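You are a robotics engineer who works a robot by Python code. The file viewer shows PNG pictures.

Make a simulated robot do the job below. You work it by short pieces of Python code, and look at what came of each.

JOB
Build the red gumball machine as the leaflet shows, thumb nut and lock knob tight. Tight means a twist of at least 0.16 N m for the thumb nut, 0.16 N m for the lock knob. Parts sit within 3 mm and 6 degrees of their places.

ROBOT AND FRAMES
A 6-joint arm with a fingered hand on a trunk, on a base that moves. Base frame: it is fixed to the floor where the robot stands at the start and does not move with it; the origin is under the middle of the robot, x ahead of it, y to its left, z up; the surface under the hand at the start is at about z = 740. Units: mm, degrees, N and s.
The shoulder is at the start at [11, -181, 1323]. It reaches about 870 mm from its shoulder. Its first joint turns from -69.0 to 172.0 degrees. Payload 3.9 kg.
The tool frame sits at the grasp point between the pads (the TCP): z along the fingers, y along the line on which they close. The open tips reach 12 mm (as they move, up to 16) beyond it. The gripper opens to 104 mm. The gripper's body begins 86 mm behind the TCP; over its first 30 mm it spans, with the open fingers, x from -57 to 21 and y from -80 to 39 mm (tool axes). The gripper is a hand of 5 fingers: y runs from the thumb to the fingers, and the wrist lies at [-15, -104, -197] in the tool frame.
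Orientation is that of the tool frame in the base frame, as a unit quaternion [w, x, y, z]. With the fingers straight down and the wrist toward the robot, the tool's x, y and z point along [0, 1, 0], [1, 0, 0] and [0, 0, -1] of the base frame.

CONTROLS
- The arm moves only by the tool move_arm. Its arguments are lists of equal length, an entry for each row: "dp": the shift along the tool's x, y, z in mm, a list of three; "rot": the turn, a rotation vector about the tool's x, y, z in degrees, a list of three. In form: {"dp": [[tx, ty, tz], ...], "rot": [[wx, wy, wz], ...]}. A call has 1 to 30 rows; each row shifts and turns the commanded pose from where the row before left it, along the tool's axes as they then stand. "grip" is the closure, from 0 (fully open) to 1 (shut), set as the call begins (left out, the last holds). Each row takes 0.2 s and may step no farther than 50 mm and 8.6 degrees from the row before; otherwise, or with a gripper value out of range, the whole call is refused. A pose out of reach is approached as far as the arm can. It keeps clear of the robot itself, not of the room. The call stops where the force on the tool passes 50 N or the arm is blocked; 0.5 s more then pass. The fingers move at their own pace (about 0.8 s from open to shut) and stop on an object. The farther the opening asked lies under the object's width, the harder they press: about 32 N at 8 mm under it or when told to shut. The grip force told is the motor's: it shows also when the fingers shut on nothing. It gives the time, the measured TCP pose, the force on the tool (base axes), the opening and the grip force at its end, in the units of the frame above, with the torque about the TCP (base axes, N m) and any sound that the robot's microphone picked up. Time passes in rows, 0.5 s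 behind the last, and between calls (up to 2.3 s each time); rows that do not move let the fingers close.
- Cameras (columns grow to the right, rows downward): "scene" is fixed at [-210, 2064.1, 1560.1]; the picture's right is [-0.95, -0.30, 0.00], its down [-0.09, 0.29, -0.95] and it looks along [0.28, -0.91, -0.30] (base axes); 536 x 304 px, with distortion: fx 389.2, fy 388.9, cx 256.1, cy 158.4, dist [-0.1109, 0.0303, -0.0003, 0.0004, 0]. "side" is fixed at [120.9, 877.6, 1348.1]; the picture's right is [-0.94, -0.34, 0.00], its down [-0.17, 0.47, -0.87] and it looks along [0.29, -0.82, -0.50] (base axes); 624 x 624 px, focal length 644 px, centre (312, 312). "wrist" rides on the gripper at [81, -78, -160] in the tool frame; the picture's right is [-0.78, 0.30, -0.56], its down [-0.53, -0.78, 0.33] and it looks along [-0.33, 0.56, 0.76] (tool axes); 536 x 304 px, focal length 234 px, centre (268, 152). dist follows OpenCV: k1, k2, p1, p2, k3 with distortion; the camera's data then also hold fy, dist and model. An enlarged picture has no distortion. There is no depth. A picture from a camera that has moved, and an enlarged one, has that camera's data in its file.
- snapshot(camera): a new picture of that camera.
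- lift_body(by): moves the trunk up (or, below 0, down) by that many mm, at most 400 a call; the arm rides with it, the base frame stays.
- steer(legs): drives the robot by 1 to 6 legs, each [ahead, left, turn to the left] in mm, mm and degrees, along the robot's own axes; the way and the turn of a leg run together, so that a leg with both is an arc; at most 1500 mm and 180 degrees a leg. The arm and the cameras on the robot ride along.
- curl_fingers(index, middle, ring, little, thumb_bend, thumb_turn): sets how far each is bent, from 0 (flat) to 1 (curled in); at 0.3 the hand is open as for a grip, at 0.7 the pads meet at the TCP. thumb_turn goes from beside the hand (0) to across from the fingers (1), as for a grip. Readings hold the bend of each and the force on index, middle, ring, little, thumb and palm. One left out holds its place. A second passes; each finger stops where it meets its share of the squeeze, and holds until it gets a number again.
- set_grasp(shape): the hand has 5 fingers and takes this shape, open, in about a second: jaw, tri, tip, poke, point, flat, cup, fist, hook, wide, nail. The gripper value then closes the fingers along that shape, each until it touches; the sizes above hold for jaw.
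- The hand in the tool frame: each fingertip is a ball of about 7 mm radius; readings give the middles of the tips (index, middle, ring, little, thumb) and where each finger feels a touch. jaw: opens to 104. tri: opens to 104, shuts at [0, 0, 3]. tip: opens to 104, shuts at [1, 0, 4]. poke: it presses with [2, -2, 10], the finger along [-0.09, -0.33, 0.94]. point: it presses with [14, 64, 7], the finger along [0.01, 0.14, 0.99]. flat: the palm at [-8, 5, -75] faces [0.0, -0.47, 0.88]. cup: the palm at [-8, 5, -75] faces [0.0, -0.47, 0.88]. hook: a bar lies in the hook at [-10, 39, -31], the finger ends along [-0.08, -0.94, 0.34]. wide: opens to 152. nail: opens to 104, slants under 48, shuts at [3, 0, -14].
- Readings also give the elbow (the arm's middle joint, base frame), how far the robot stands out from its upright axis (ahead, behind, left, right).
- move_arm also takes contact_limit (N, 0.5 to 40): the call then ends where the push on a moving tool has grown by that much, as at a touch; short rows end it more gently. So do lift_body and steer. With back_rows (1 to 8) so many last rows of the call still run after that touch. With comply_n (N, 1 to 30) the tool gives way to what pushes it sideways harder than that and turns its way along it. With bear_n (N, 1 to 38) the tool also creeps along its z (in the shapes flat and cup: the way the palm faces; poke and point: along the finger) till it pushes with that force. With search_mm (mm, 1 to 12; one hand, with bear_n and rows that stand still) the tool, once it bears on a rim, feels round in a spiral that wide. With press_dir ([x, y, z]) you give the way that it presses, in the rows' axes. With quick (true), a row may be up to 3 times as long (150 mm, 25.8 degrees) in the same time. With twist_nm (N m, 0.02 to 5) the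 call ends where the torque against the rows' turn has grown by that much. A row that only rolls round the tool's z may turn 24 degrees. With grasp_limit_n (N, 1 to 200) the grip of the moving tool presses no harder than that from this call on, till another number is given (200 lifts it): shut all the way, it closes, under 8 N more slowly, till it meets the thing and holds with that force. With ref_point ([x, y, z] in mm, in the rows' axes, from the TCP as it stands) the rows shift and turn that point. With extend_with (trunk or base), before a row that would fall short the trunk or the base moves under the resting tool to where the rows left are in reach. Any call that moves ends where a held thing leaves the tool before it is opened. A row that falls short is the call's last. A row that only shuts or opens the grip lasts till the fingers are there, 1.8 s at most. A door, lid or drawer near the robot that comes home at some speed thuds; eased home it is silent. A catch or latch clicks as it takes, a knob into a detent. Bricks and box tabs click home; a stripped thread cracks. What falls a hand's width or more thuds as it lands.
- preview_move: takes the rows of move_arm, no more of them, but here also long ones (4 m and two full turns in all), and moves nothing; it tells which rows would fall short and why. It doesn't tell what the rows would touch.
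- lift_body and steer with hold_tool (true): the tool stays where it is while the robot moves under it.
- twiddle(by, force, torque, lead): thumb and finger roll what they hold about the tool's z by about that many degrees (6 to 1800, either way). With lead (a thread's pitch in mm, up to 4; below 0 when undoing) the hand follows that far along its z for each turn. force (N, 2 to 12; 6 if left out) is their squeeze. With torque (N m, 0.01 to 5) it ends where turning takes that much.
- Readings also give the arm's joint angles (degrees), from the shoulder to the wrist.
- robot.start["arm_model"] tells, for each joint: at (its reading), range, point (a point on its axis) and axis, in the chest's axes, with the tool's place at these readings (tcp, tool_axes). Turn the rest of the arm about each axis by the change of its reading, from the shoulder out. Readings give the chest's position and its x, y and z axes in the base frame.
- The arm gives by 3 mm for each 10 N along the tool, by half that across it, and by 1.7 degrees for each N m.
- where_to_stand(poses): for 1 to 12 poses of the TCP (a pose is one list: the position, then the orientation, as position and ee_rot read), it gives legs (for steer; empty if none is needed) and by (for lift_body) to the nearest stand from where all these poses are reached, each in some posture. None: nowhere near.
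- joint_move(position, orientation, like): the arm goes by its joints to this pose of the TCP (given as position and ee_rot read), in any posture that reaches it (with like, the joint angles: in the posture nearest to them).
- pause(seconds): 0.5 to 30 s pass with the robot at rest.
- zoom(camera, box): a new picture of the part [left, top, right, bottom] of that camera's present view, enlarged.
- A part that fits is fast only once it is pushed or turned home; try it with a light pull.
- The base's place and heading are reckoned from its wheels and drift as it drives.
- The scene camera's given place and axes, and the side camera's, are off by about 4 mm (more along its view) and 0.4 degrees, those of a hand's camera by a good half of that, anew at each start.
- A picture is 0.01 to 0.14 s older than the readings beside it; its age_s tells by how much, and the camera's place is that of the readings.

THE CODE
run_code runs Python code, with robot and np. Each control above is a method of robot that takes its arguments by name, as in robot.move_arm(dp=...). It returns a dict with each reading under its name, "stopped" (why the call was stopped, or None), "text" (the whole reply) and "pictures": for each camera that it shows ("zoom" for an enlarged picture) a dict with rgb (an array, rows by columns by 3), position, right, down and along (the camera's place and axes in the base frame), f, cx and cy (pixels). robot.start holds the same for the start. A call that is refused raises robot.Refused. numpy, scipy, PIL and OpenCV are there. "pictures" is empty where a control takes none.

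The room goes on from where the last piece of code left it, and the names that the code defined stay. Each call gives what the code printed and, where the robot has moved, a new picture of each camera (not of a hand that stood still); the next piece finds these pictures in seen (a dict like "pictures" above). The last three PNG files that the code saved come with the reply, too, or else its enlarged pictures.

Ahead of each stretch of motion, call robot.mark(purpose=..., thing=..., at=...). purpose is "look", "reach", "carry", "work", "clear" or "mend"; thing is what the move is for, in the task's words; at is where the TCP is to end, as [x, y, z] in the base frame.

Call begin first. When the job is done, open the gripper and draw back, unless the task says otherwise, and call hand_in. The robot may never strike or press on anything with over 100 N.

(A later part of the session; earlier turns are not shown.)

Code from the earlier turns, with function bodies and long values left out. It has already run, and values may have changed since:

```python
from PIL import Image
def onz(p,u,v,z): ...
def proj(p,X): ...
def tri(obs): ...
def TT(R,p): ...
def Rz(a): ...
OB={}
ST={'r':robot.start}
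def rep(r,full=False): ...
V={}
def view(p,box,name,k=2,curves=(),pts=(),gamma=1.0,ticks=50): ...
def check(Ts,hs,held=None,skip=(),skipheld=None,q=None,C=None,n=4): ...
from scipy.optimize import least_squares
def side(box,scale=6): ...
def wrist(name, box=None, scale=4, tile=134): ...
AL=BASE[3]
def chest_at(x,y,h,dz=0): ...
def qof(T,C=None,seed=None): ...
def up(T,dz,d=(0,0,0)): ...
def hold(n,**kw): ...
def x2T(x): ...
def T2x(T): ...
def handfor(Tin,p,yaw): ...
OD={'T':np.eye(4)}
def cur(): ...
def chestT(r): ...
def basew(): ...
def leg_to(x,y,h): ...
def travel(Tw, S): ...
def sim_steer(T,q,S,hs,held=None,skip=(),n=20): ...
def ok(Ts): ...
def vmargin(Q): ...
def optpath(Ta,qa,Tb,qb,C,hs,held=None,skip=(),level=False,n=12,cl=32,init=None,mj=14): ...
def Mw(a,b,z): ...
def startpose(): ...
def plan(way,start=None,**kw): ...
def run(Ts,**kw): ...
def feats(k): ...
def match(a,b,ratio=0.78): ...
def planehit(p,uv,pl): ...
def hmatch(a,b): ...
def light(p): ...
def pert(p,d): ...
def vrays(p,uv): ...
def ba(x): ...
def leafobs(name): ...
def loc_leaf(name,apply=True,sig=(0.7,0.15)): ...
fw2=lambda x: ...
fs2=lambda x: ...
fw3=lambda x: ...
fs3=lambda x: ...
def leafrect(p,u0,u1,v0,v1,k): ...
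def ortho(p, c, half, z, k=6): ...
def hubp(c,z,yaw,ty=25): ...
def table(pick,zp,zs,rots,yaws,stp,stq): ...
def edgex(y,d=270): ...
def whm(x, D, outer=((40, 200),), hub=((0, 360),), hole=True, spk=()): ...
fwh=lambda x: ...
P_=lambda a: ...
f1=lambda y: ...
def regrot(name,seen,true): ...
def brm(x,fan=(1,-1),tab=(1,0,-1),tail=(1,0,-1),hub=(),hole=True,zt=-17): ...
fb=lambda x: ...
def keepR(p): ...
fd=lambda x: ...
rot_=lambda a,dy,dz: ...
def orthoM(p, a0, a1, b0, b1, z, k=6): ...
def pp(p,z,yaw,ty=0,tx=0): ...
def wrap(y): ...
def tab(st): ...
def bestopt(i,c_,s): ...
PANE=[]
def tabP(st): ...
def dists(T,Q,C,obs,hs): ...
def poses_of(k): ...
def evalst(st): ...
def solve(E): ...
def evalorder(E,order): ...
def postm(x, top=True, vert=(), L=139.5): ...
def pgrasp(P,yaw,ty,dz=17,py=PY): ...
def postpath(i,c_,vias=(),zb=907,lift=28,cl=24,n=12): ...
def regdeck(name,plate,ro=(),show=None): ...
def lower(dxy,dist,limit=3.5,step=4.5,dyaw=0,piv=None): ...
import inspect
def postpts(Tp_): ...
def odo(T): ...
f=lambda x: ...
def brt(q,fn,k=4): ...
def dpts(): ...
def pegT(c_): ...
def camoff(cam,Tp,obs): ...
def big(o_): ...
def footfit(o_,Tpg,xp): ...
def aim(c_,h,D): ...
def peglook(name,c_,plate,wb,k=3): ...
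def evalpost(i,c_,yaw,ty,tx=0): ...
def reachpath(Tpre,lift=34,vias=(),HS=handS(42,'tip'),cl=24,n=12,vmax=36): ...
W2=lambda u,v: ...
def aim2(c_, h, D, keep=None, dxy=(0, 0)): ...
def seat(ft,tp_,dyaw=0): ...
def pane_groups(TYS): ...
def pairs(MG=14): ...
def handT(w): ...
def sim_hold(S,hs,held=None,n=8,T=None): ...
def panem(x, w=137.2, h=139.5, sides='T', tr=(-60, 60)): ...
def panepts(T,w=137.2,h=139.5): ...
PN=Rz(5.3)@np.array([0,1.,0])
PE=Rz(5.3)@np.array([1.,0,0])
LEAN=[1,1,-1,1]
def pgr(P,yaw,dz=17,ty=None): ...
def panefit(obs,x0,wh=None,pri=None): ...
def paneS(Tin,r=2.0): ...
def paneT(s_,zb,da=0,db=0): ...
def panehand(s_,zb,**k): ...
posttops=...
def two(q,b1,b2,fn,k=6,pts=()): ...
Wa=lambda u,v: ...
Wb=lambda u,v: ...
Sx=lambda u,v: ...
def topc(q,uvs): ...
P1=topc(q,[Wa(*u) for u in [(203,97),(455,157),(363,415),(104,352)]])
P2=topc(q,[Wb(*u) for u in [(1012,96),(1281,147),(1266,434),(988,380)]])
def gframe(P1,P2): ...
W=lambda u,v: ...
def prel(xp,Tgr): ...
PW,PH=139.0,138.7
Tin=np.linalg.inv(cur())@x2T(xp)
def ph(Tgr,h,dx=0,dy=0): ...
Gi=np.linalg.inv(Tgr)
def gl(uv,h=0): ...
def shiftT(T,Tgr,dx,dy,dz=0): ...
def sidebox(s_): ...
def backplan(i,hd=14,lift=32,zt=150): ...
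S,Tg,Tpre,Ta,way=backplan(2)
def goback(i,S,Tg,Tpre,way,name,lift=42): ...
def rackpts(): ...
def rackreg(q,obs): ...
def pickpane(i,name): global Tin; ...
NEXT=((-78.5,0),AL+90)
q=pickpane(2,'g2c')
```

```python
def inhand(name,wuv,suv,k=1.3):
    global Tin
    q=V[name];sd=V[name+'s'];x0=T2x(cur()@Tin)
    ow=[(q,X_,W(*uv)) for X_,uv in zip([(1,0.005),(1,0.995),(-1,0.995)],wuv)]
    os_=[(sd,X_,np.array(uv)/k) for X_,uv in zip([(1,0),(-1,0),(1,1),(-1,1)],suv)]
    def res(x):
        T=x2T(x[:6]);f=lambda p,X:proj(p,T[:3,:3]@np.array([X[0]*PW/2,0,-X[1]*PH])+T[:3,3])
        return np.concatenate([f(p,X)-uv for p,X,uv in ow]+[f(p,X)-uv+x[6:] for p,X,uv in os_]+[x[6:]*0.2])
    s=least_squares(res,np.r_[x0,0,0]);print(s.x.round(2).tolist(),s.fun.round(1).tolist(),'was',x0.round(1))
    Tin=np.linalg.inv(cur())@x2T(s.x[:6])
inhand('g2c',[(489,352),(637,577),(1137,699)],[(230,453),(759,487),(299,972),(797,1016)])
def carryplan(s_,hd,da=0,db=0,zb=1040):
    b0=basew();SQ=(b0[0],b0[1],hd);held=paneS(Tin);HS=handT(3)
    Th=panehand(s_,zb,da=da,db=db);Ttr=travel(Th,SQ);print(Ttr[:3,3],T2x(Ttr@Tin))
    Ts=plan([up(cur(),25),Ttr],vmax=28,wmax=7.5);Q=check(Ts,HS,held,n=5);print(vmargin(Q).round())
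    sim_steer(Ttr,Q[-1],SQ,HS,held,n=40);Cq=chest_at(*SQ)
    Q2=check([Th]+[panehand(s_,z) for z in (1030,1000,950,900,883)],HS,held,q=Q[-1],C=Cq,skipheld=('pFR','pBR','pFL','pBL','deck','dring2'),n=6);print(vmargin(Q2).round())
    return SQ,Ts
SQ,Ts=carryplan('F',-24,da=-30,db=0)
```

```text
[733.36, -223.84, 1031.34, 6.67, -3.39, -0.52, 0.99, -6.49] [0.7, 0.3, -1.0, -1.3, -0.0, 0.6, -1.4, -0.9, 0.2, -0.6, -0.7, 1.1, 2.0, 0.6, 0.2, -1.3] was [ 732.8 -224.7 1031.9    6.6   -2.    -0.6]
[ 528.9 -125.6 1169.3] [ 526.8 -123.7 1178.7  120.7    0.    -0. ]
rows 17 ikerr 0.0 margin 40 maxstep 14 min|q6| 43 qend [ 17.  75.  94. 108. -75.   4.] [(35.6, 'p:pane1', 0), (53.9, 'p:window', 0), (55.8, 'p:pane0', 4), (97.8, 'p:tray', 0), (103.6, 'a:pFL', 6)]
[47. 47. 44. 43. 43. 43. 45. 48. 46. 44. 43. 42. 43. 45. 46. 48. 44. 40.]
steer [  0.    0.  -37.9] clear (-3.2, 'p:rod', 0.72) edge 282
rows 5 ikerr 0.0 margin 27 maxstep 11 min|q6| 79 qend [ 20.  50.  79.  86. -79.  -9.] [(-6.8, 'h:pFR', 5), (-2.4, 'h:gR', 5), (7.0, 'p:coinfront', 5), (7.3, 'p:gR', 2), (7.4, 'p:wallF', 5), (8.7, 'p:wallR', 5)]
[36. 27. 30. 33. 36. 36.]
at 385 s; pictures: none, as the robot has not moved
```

```python
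SQ,Ts=carryplan('F',-24,da=-25,db=38)
```

```text
[ 514.3  -90.2 1169.3] [ 512.2  -88.2 1178.7  120.7    0.    -0. ]
rows 17 ikerr 6.8 margin 37 maxstep 24 min|q6| 29 qend [ 10.  81. 103. 112. -66.   9.] [(35.6, 'p:pane1', 0), (53.6, 'p:pane0', 4), (53.9, 'p:window', 0), (97.8, 'p:tray', 0), (103.2, 'a:pFL', 6)]
[47. 47. 44. 42. 42. 42. 44. 46. 42. 40. 38. 37. 38. 39. 40. 41. 41. 41.]
steer [  0.    0.  -37.9] clear (18.0, 'p:pFL', 0.87) edge 282
rows 5 ikerr 0.0 margin 27 maxstep 16 min|q6| 72 qend [ 20.  50.  79.  86. -79.  -9.] [(-6.8, 'h:pFR', 5), (-2.4, 'h:gR', 5), (7.0, 'p:coinfront', 5), (7.3, 'p:gR', 2), (7.4, 'p:wallF', 5), (8.7, 'p:wallR', 5)]
[42. 27. 30. 33. 36. 36.]
at 385 s; pictures: none, as the robot has not moved
```

```python
def carryplan(s_,hd,da=0,db=0,zb=1040,dyaw=0,opt=True):
    b0=basew();SQ=(b0[0],b0[1],hd);held=paneS(Tin);HS=handT(3)
    P=paneT(s_,zb,da=da,db=db);P[:3,:3]=Rz(dyaw)@P[:3,:3];Th=P@np.linalg.inv(Tin);Ttr=travel(Th,SQ);print(Ttr[:3,3],T2x(Ttr@Tin))
    Ta=up(cur(),25);C=chestT(ST['r']);qa=qof(Ta,seed=np.array(ST['r']['joint angles']));qb=qof(Ttr);print(qa,qb)
    way=optpath(Ta,qa,Ttr,qb,C,HS,held,level=True,n=10,cl=30,mj=10) if opt else [Ttr]
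    Ts=plan([Ta]+way,vmax=30,wmax=7.5);Q=check(Ts,HS,held,n=5);print(vmargin(Q).round(),[T[:3,3].round().tolist() for T in Ts[::2]])
    sim_steer(Ttr,Q[-1],SQ,HS,held,n=40);Cq=chest_at(*SQ)
    Q2=check([Th]+[panehand(s_,z) for z in (1030,1000,950,900,883)],HS,held,q=Q[-1],C=Cq,skipheld=('pFR','pBR','pFL','pBL','deck','dring2'),n=6);print(vmargin(Q2).round())
    return SQ,Ts
SQ,Ts=carryplan('F',-25,da=-25,db=28)
```

```text
[ 524.1  -89.8 1169.3] [ 522.   -87.9 1178.7  121.7    0.    -0. ]
[ 42.6  24.2   0.   54.  -20.7 -69.4 102.9] [ 16.8  73.1   0.  100.  104.8 -74.4   9.6]
rows 17 ikerr 0.0 margin 41 maxstep 9 min|q6| 64 qend [ 17.  73. 100. 105. -74.  10.] [(35.6, 'p:pane1', 0), (52.6, 'p:pane0', 4), (53.9, 'p:window', 0), (97.8, 'p:tray', 0), (106.0, 'a:pFL', 8)]
[47. 47. 45. 45. 45. 45. 46. 47. 48. 49. 48. 47. 46. 46. 45. 45. 42. 41.] [[731.0, -226.0, 1022.0], [722.0, -216.0, 1054.0], [706.0, -200.0, 1069.0], [688.0, -183.0, 1084.0], [666.0, -165.0, 1100.0], [641.0, -146.0, 1116.0], [611.0, -127.0, 1132.0], [575.0, -109.0, 1149.0], [535.0, -94.0, 1165.0]]
steer [  0.    0.  -38.9] clear (14.8, 'p:rod', 0.77) edge 282
rows 5 ikerr 0.0 margin 25 maxstep 12 min|q6| 79 qend [ 22.  48.  78.  84. -80.  -9.] [(-6.8, 'h:pFR', 5), (-2.4, 'h:gR', 5), (7.0, 'p:coinfront', 5), (7.3, 'p:gR', 2), (7.4, 'p:wallF', 5), (8.7, 'p:wallR', 5)]
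[36. 25. 28. 31. 34. 35.]
at 385 s; pictures: none, as the robot has not moved
```

```python
def gocarry(SQ,Ts,name):
    if not ok(Ts): return
    r=run(Ts);print(r['finger forces'])
    if r['stopped']: return
    r=rep(robot.steer(legs=[leg_to(*SQ)]));print(basew(),r['finger forces'])
    q=wrist(name);view(q,(300,400,1500,1216),'a.png',k=1.2,pts=np.vstack([panepts(cur()@Tin,PW,PH),posttops()]));return q
q=gocarry(SQ,Ts,'g2d')
```

```text
t389.1 stop: None pos [527.0, -92.2, 1171.5] F [0.1, -0.1, -0.3] M [0.01, -0.01, 0.02] w 0.0 ff 10.2 q [16.0, 74.1, 0.0, 100.4, 105.8, -73.3, 9.4] base [9.4, 185.0, 13.5]
  err [-2.7 -1.5  1.9] [0.35, -0.16, 0.02]
[6.3, 3.5, 0.1, 0.2, 10.0, 0.1]
t391.2 stop: None pos [227.1, -359.1, 1171.5] F [-0.2, 0.4, -0.4] M [-0.03, -0.04, 0.03] w 0.0 ff 9.9 q [16.1, 74.1, 0.0, 100.4, 105.8, -73.3, 9.5] base [11.4, 192.8, -26.5]
[  4.4 190.  -26.1] [6.4, 3.2, 0.0, 0.3, 9.8, 0.1]
at 391 s; pictures: scene, wrist, side, a.png
```

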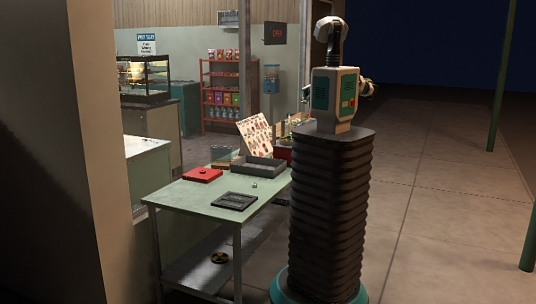

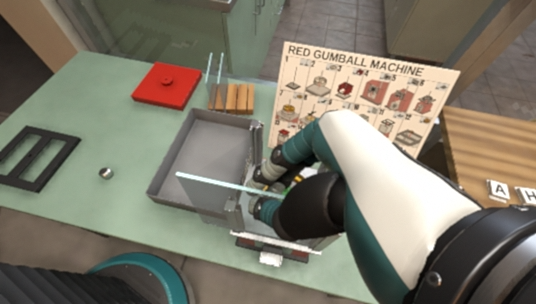

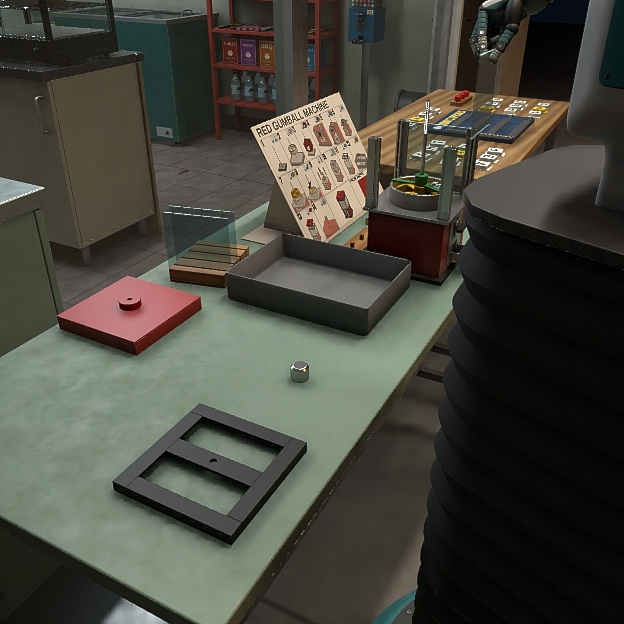

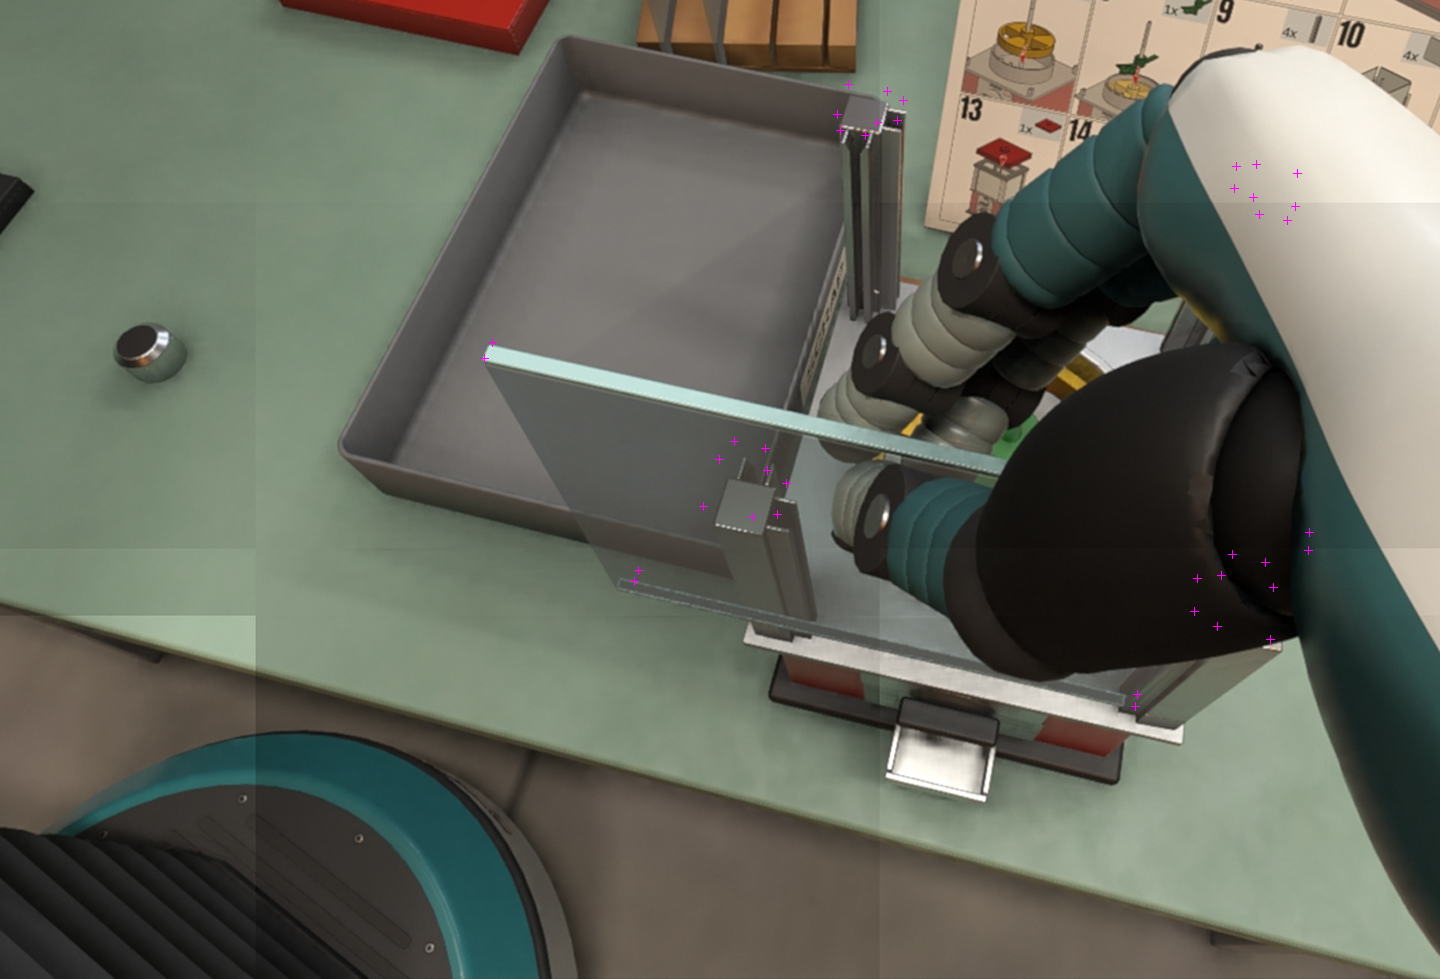

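```python
x_=loc_leaf('g2d',apply=True);q=V['g2d']
for c_,uvs in (('FL',[(729,479),(776,487),(763,533),(716,524)]),('BL',[(851,96),(886,103),(877,131),(842,127)])): topc(q,[W(*u) for u in uvs])
B1=(770,850,890,960);B2=(1175,930,1295,1040);two(q,B1,B2,'a.png');two(q,(680,660,760,720),(1080,750,1160,810),'c.png',k=8)
V['g2ds']=side([455,40,515,160],scale=6);view(V['g2ds'],(0,0,360,720),'b.png',k=1.6,pts=panepts(cur()@Tin,PW,PH))
```

```text
leaf n 1335 x [4.25, 1.58, -0.02, 0.08, -0.06, 0.04] med 0.21
top [ -79.3   75.5 1020.1] [14.5 14.8 14.8 14.6]
top [  77.    78.6 1020.1] [15.3 13.8 13.9 13.2]
at 391 s; pictures: a.png, c.png, b.png
```

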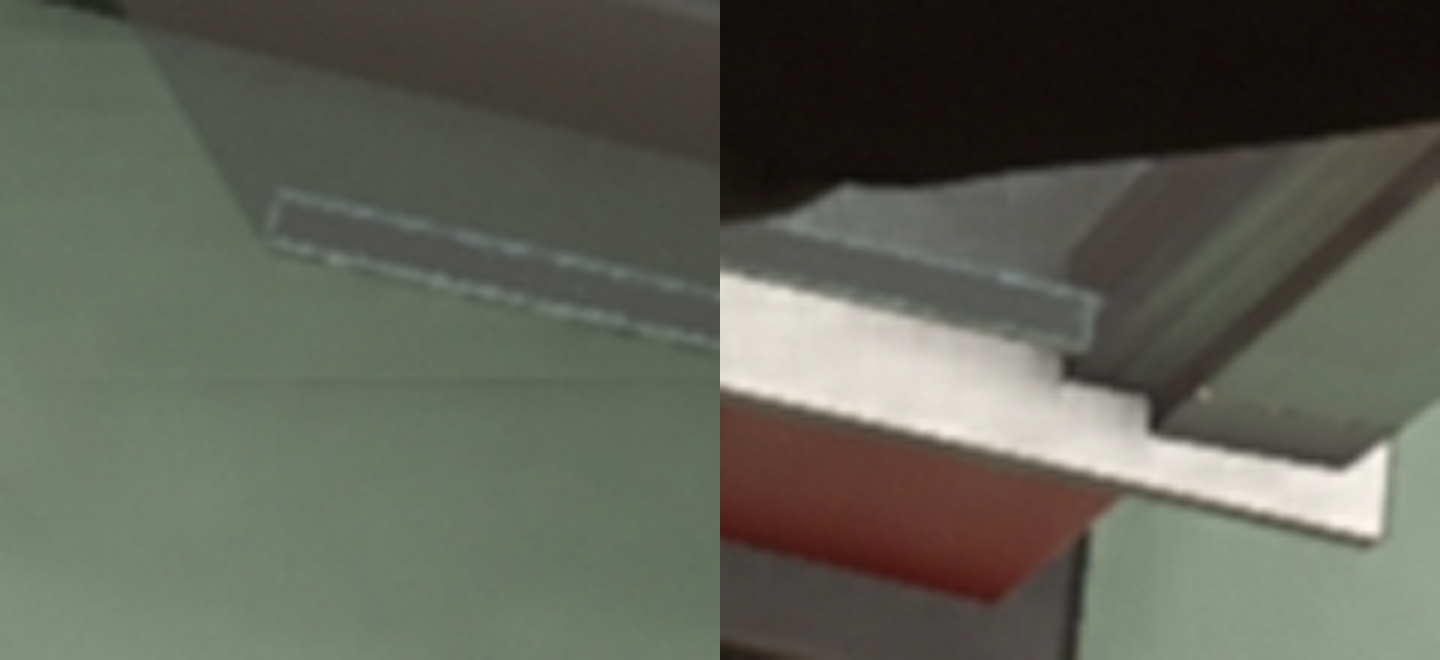

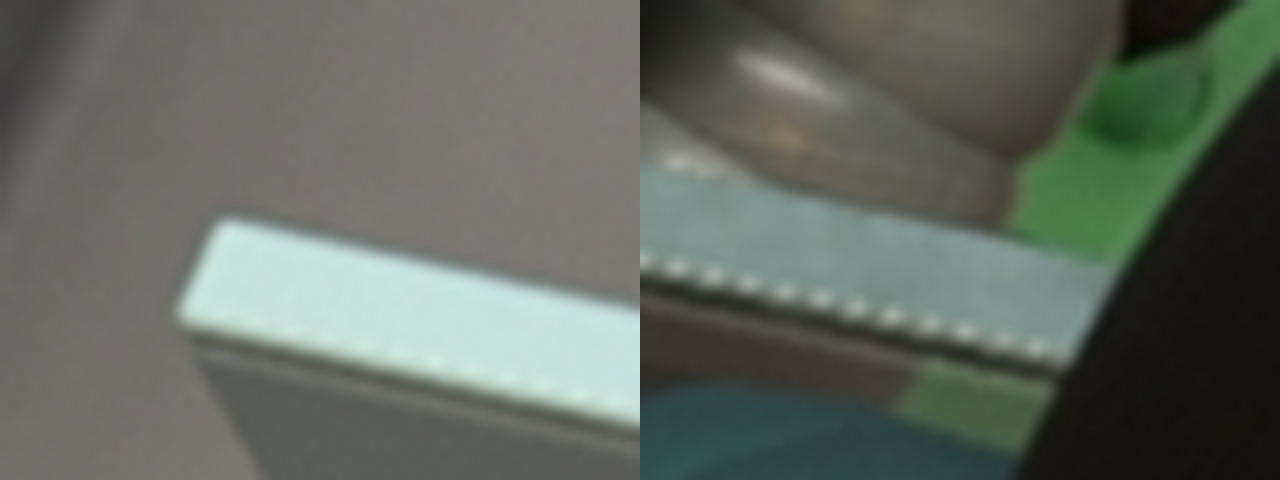

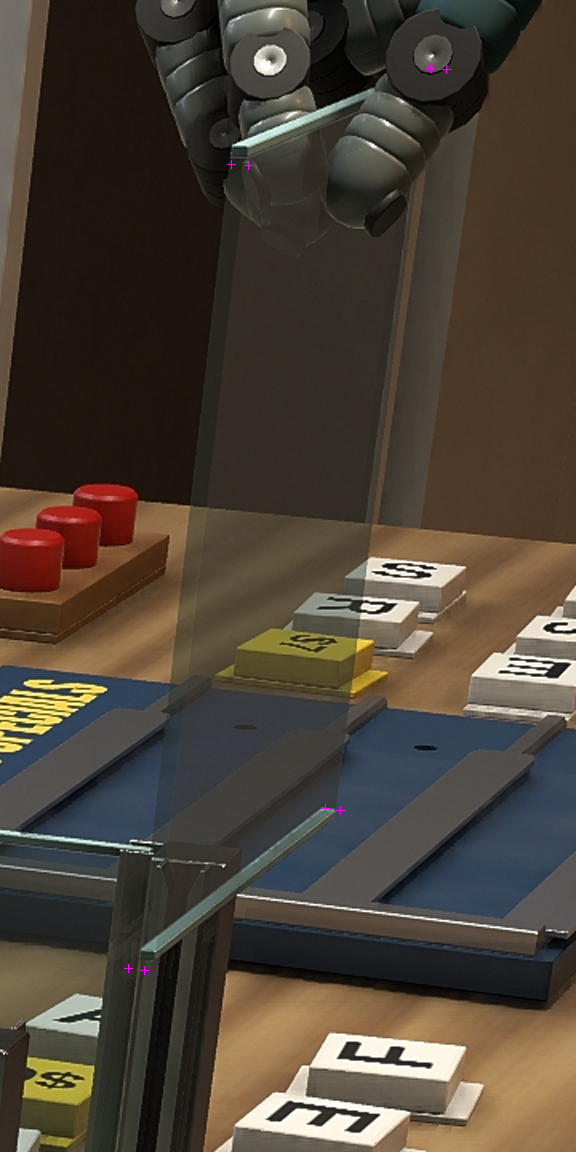

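```python
def inhand2(ow,os_,off=(0,-1.5),wo=0.7):
    global Tin
    x0=T2x(cur()@Tin)
    def res(x):
        T=x2T(x[:6]);f=lambda p,X:proj(p,T[:3,:3]@np.array([X[0]*PW/2,0,-X[1]*PH])+T[:3,3])
        pin=(np.linalg.inv(T)@cur()@np.r_[0,0,3,1])[:3]-(np.linalg.inv(Tin)@np.r_[0,0,3,1])[:3]
        return np.concatenate([f(p,X)-uv for p,X,uv in ow]+[f(p,X)-np.array(uv)+x[6:] for p,X,uv in os_]+[(x[6:]-off)*wo,pin*1.0])
    s=least_squares(res,np.r_[x0,off]);print(s.x.round(2).tolist(),s.fun.round(1).tolist(),'was',x0.round(1))
    Tin=np.linalg.inv(cur())@x2T(s.x[:6])
sd=V['g2ds'];Sx=lambda u,v:(u/1.6,v/1.6)
ow=[(q,(1,0.0),np.array((680+200/8,660+270/8))),(q,(1,0.99),np.array(Wa(273,217))),(q,(-1,0.99),np.array(Wb(1094,324)))]
os_=[(sd,(1,0),Sx(238,147)),(sd,(1,1),Sx(148,961)),(sd,(-1,1),Sx(329,817))]
inhand2(ow,os_)
PT_={'BR':P1,'FR':P2,'FL':topc(q,[W(*u) for u in [(729,479),(776,487),(763,533),(716,524)]])}
Tgr=gframe(PT_['FL'],PT_['FR']);print(T2x(Tgr),np.linalg.norm(PT_['FL']-PT_['FR']));prel(T2x(cur()@Tin),Tgr)
Ts=plan([ph(Tgr,14),ph(Tgr,6)],vmax=14,wmax=3);check(Ts,handT(3),paneS(Tin))
```

```text
[228.1, -356.85, 1180.37, 82.95, 1.8, 0.67, -3.47, -3.22] [0.2, -1.6, 0.1, -0.1, -0.4, 0.5, 2.0, 1.5, 0.1, -0.3, -0.5, -0.4, -2.4, -1.2, 0.2, 0.3, 0.0] was [ 227.7 -356.3 1180.4   81.8    0.2   -0.3]
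top [ -79.3   75.5 1020.1] [14.5 14.8 14.8 14.6]
[ 258.4 -387.3 1020.1   82.8    0.     0. ] 155.5587270163162
corners rel [[100.0, 36.2, 23.7], [-38.9, 35.9, 19.6], [95.9, 34.1, 162.3], [-43.1, 33.7, 158.2]]
rows 5 ikerr 0.0 margin 28 maxstep 5 min|q6| 74 qend [ 29.  58.  90.  91. -87.   6.] [(4.1, 'p:pFL', 5), (4.1, 'p:pFR', 5), (8.2, 'p:gR', 5), (72.1, 'p:rod', 5)]
at 391 s; pictures: none, as the robot has not moved
```

```python
r=run(Ts,contact_limit=3) if False else run(Ts)
def gaplook(name,sb):
    global B1,B2
    q=wrist(name);prel(T2x(cur()@Tin),Tgr)
    c1=proj(q,(Tgr@np.r_[76,0,0,1])[:3]);c2=proj(q,(Tgr@np.r_[-73,0,0,1])[:3])
    B1=tuple(int(v) for v in (c1[0]-55,c1[1]-52,c1[0]+65,c1[1]+58));B2=tuple(int(v) for v in (c2[0]-55,c2[1]-52,c2[0]+65,c2[1]+58))
    two(q,B1,B2,'a.png')
    V[name+'s']=side(sb,scale=6);s=V[name+'s']['rgb'].shape;k=min(1400/s[1],1000/s[0],4);view(V[name+'s'],(0,0,s[1],s[0]),'b.png',k=k);print('k',k);return q
q=gaplook('g2e',[435,115,490,165])
```

```text
t392.7 stop: None pos [258.4, -389.1, 1157.5] F [-0.2, -0.5, -1.3] M [0.01, 0.01, 0.0] w 0.0 ff 9.8 q [29.2, 58.2, 0.0, 90.8, 90.5, -86.5, 6.2] base [11.4, 192.8, -26.4]
  err [1.3 1.2 1.9] [0.13, -0.01, 0.11]
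corners rel [[71.1, -1.0, 8.1], [-67.9, -1.3, 7.8], [70.8, -1.0, 146.8], [-68.2, -1.3, 146.5]]
k 3.3333333333333335
at 393 s; pictures: scene, wrist, side, a.png, b.png
```

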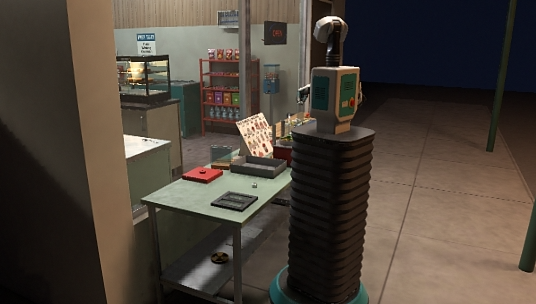

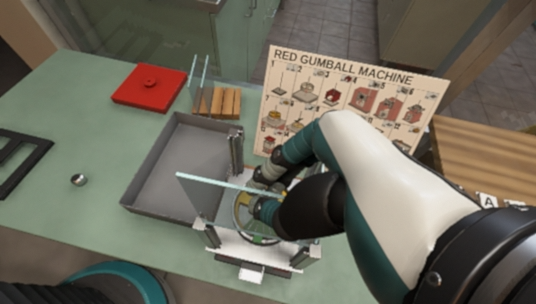

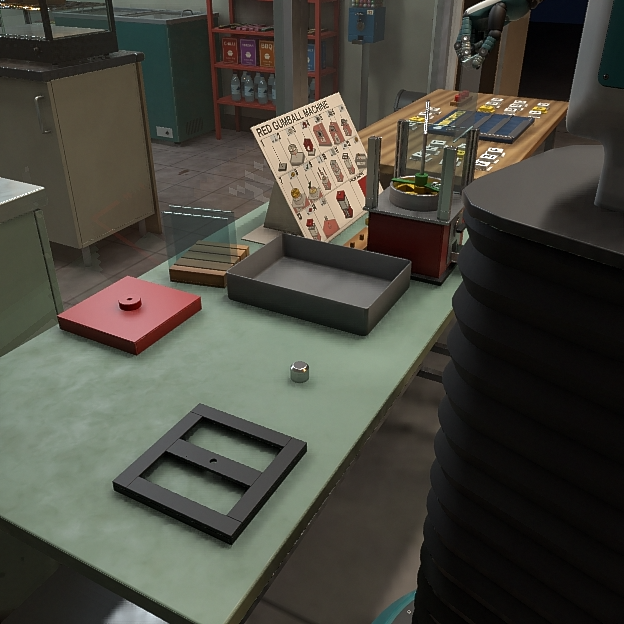

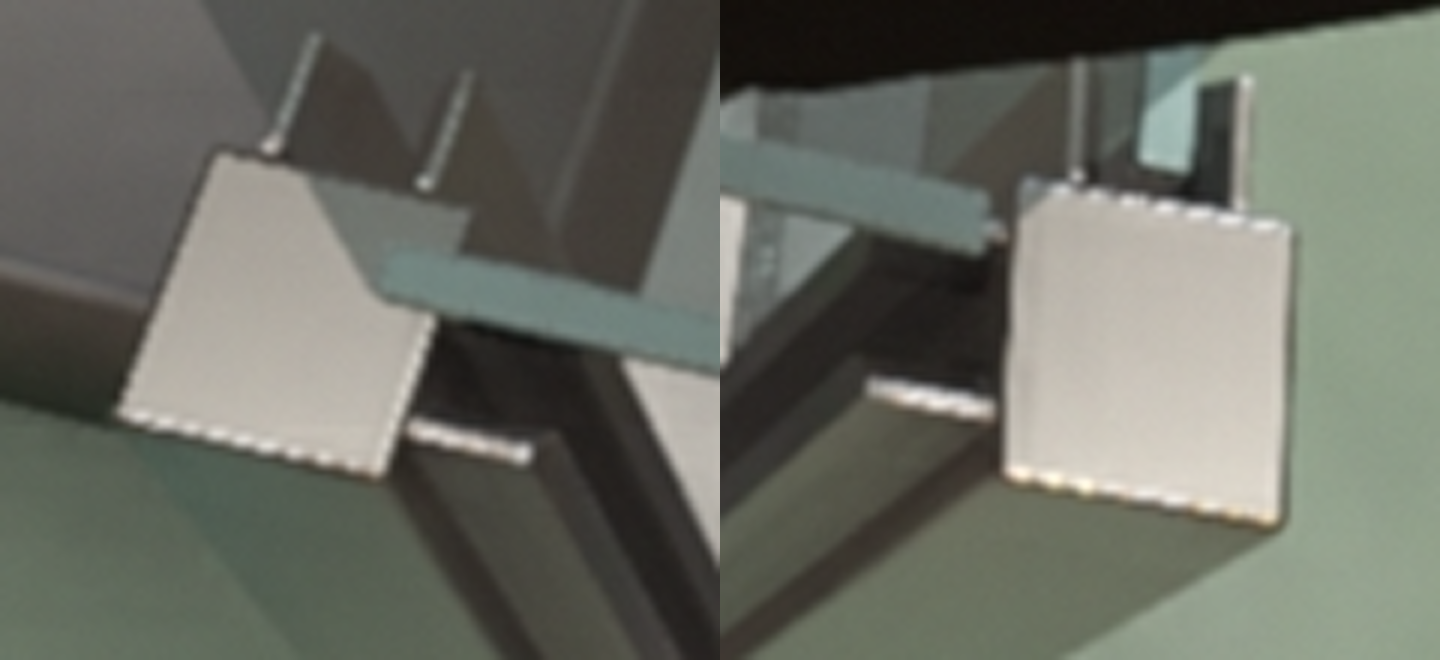

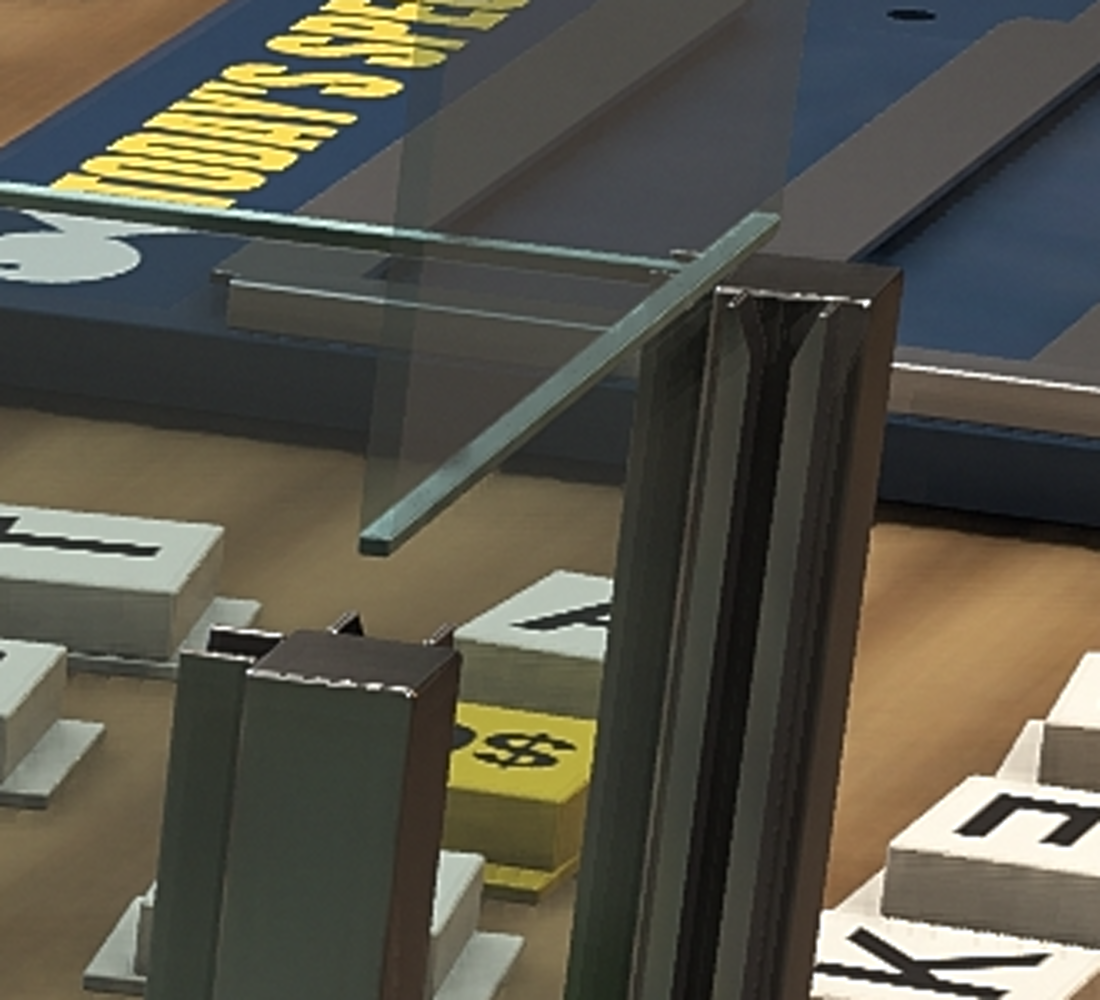

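```python
def gaps(uv1,uv2,e1,e2,hs=(8,9,10)):
    global Tgr,Gi
    A=topc(q,[Wa(*u) for u in uv1]);B_=topc(q,[Wb(*u) for u in uv2]);Tgr=gframe(A,B_);Gi=np.linalg.inv(Tgr);hw=np.linalg.norm(A-B_)/2;print('core faces at +-%.2f'%(hw-8))
    for h in hs: print(h,'pane ends',gl(Wa(*e1),h),gl(Wb(*e2),h))
    prel(T2x(cur()@Tin),Tgr);return A,B_
PT_['FL'],PT_['FR']=gaps([(213,150),(474,208),(386,478),(114,412)],[(1019,180),(1297,226),(1283,528),(1003,474)],(383,272),(987,224))
sd=V['g2es'];Sx=lambda u,v:(u/3.3333,v/3.3333);hw=np.linalg.norm(PT_['FL']-PT_['FR'])/2
s1=camoff(sd,Tgr,[((hw+7.7,-7.7,0),Sx(248,672)),((hw+7.7,7.7,0),Sx(415,694)),((hw-7.7,7.7,0),Sx(461,650)),((hw-7.7,-7.7,0),Sx(297,629))])
s2=camoff(sd,Tgr,[((-hw+7.7,-7.7,0),Sx(715,287)),((-hw+7.7,7.7,0),Sx(872,305)),((-hw-7.7,7.7,0),Sx(903,268))])
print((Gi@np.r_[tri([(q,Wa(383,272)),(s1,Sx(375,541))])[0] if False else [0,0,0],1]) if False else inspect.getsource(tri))
```

```text
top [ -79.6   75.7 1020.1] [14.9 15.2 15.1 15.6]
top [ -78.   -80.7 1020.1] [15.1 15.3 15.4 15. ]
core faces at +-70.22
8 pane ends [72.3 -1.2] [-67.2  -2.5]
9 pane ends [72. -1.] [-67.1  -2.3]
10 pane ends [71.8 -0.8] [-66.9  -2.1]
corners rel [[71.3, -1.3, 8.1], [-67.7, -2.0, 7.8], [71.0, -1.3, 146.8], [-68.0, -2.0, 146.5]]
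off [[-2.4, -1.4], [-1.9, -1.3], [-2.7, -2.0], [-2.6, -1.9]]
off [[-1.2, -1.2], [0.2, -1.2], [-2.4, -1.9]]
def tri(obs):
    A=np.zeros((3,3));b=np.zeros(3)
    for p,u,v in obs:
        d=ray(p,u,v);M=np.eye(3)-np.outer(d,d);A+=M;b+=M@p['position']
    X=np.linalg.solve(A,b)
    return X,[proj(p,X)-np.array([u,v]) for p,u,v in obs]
at 393 s; pictures: none, as the robot has not moved
```

```python
for o in ([(q,*Wa(383,272)),(s1,*Sx(376,540))],[(q,*Wb(987,224)),(s2,*Sx(765,213))]):
    X,e=tri(o);print((Gi@np.r_[X,1])[:3].round(2),np.round(e,1).tolist())
Tc=cur();Ts=[startpose()]+[shiftT(Tc,Tgr,-2.4,1.6,-d) for d in (1,3,5)]
r=run(Ts,contact_limit=2.5)
q=gaplook('g2f',[435,115,490,165])
```

```text
[71.9 -0.9  9.4] [[0.0, -0.1], [0.1, 0.0]]
[-67.1  -2.6   8.5] [[-0.0, -0.7], [0.6, 0.2]]
t393.6 stop: None pos [258.0, -392.1, 1152.7] F [0.2, 0.0, -0.9] M [0.02, -0.01, 0.02] w 0.0 ff 9.7 q [28.9, 58.3, 0.0, 90.1, 90.7, -86.1, 5.3] base [11.4, 192.8, -26.4]
  err [ 0.8 -1.1  0.4] [-0.0, -0.0, -0.01]
corners rel [[67.9, -0.6, 3.4], [-71.1, -1.3, 3.1], [67.6, -0.7, 142.1], [-71.4, -1.3, 141.8]]
k 3.3333333333333335
at 394 s; pictures: scene, wrist, side, a.png, b.png
```

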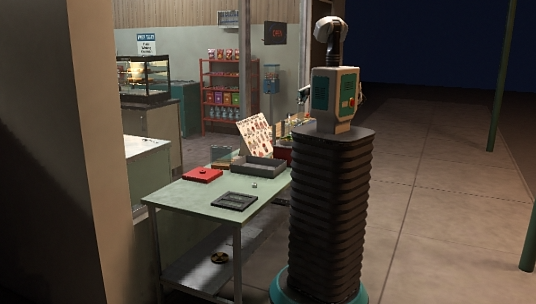

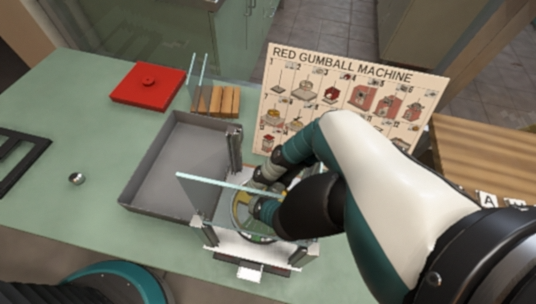

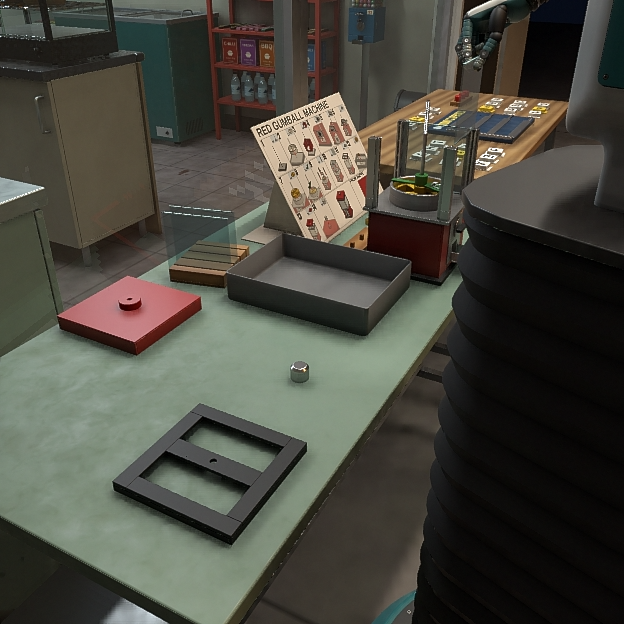

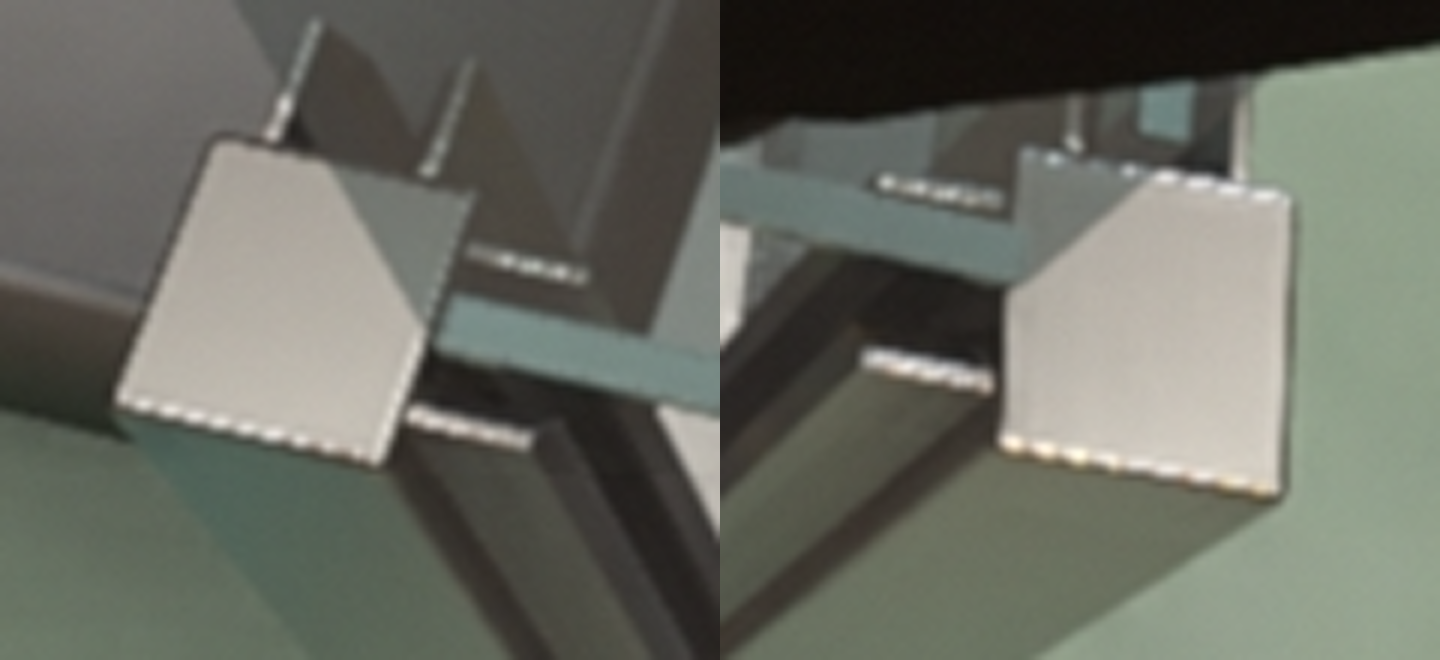

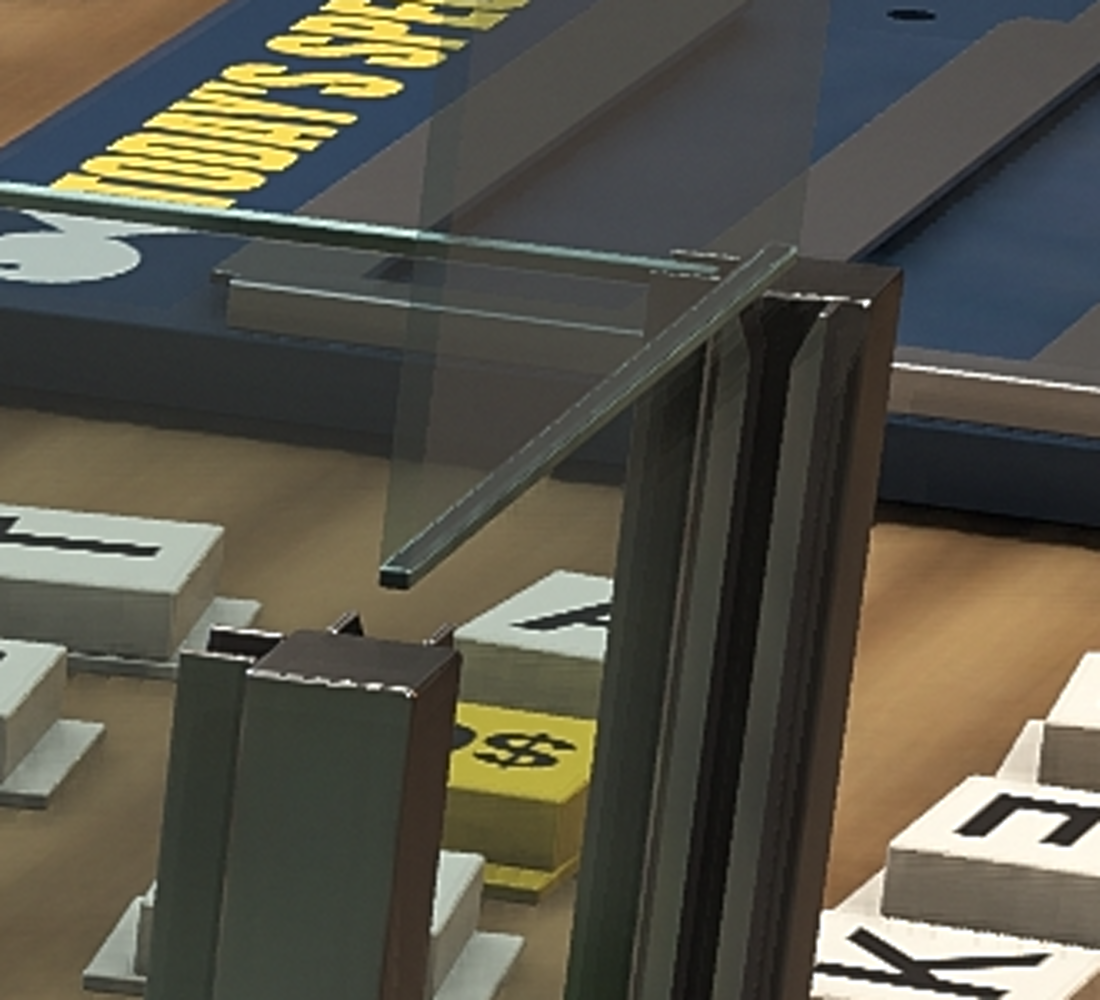

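```python
PT_['FL'],PT_['FR']=gaps([(213,135),(477,192),(386,468),(112,402)],[(1018,144),(1297,192),(1282,497),(998,444)],(446,321),(1023,256),hs=(4,4.5,5))
E1,E2=gl(Wa(446,321),4.8),gl(Wb(1023,256),4.0);dxy=-(E1+E2)/2;print(dxy)
def enter(dxy,h=3.5):
    Tc=cur();Ts=[startpose()]+[shiftT(Tc,Tgr,dxy[0],dxy[1],-d) for d in (0.5,h-1.5,h,h+1.5,h+4.5,h+8.5,h+12.5)]
    r=run(Ts,contact_limit=2.5);prel(T2x(cur()@Tin),Tgr);print(r['finger forces']);return r
if np.abs(dxy).max()<1.8:
    r=enter(dxy);q=gaplook('g2g',[435,115,490,165])
```

```text
top [ -79.    75.7 1020.1] [15.1 15.3 15.4 15.6]
top [ -77.1  -80.5 1020.1] [15.3 15.2 15.5 15.1]
core faces at +-70.10
4 pane ends [68.8  0.3] [-70.3  -0.7]
4.5 pane ends [68.6  0.5] [-70.3  -0.5]
5 pane ends [68.5  0.6] [-70.2  -0.4]
corners rel [[67.8, 0.0, 3.4], [-71.2, -0.4, 3.1], [67.5, -0.0, 142.1], [-71.5, -0.4, 141.8]]
[0.9 0.1]
t395.4 stop: None pos [258.6, -391.6, 1136.2] F [0.3, -0.4, -0.1] M [0.0, -0.01, -0.03] w 0.0 ff 10.2 q [27.3, 57.5, 0.0, 89.6, 90.0, -84.8, 4.0] base [11.4, 192.8, -26.4]
  err [ 0.4 -0.6 -0.4] [0.01, 0.02, -0.02]
corners rel [[68.2, -0.3, -12.9], [-70.8, -0.7, -13.2], [67.9, -0.4, 125.8], [-71.1, -0.7, 125.5]]
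[6.5, 3.2, 0.1, 0.0, 9.9, 0.0]
corners rel [[68.2, -0.3, -12.9], [-70.8, -0.7, -13.2], [67.9, -0.4, 125.8], [-71.1, -0.7, 125.5]]
k 3.3333333333333335
at 395 s; pictures: scene, wrist, side, a.png, b.png
```

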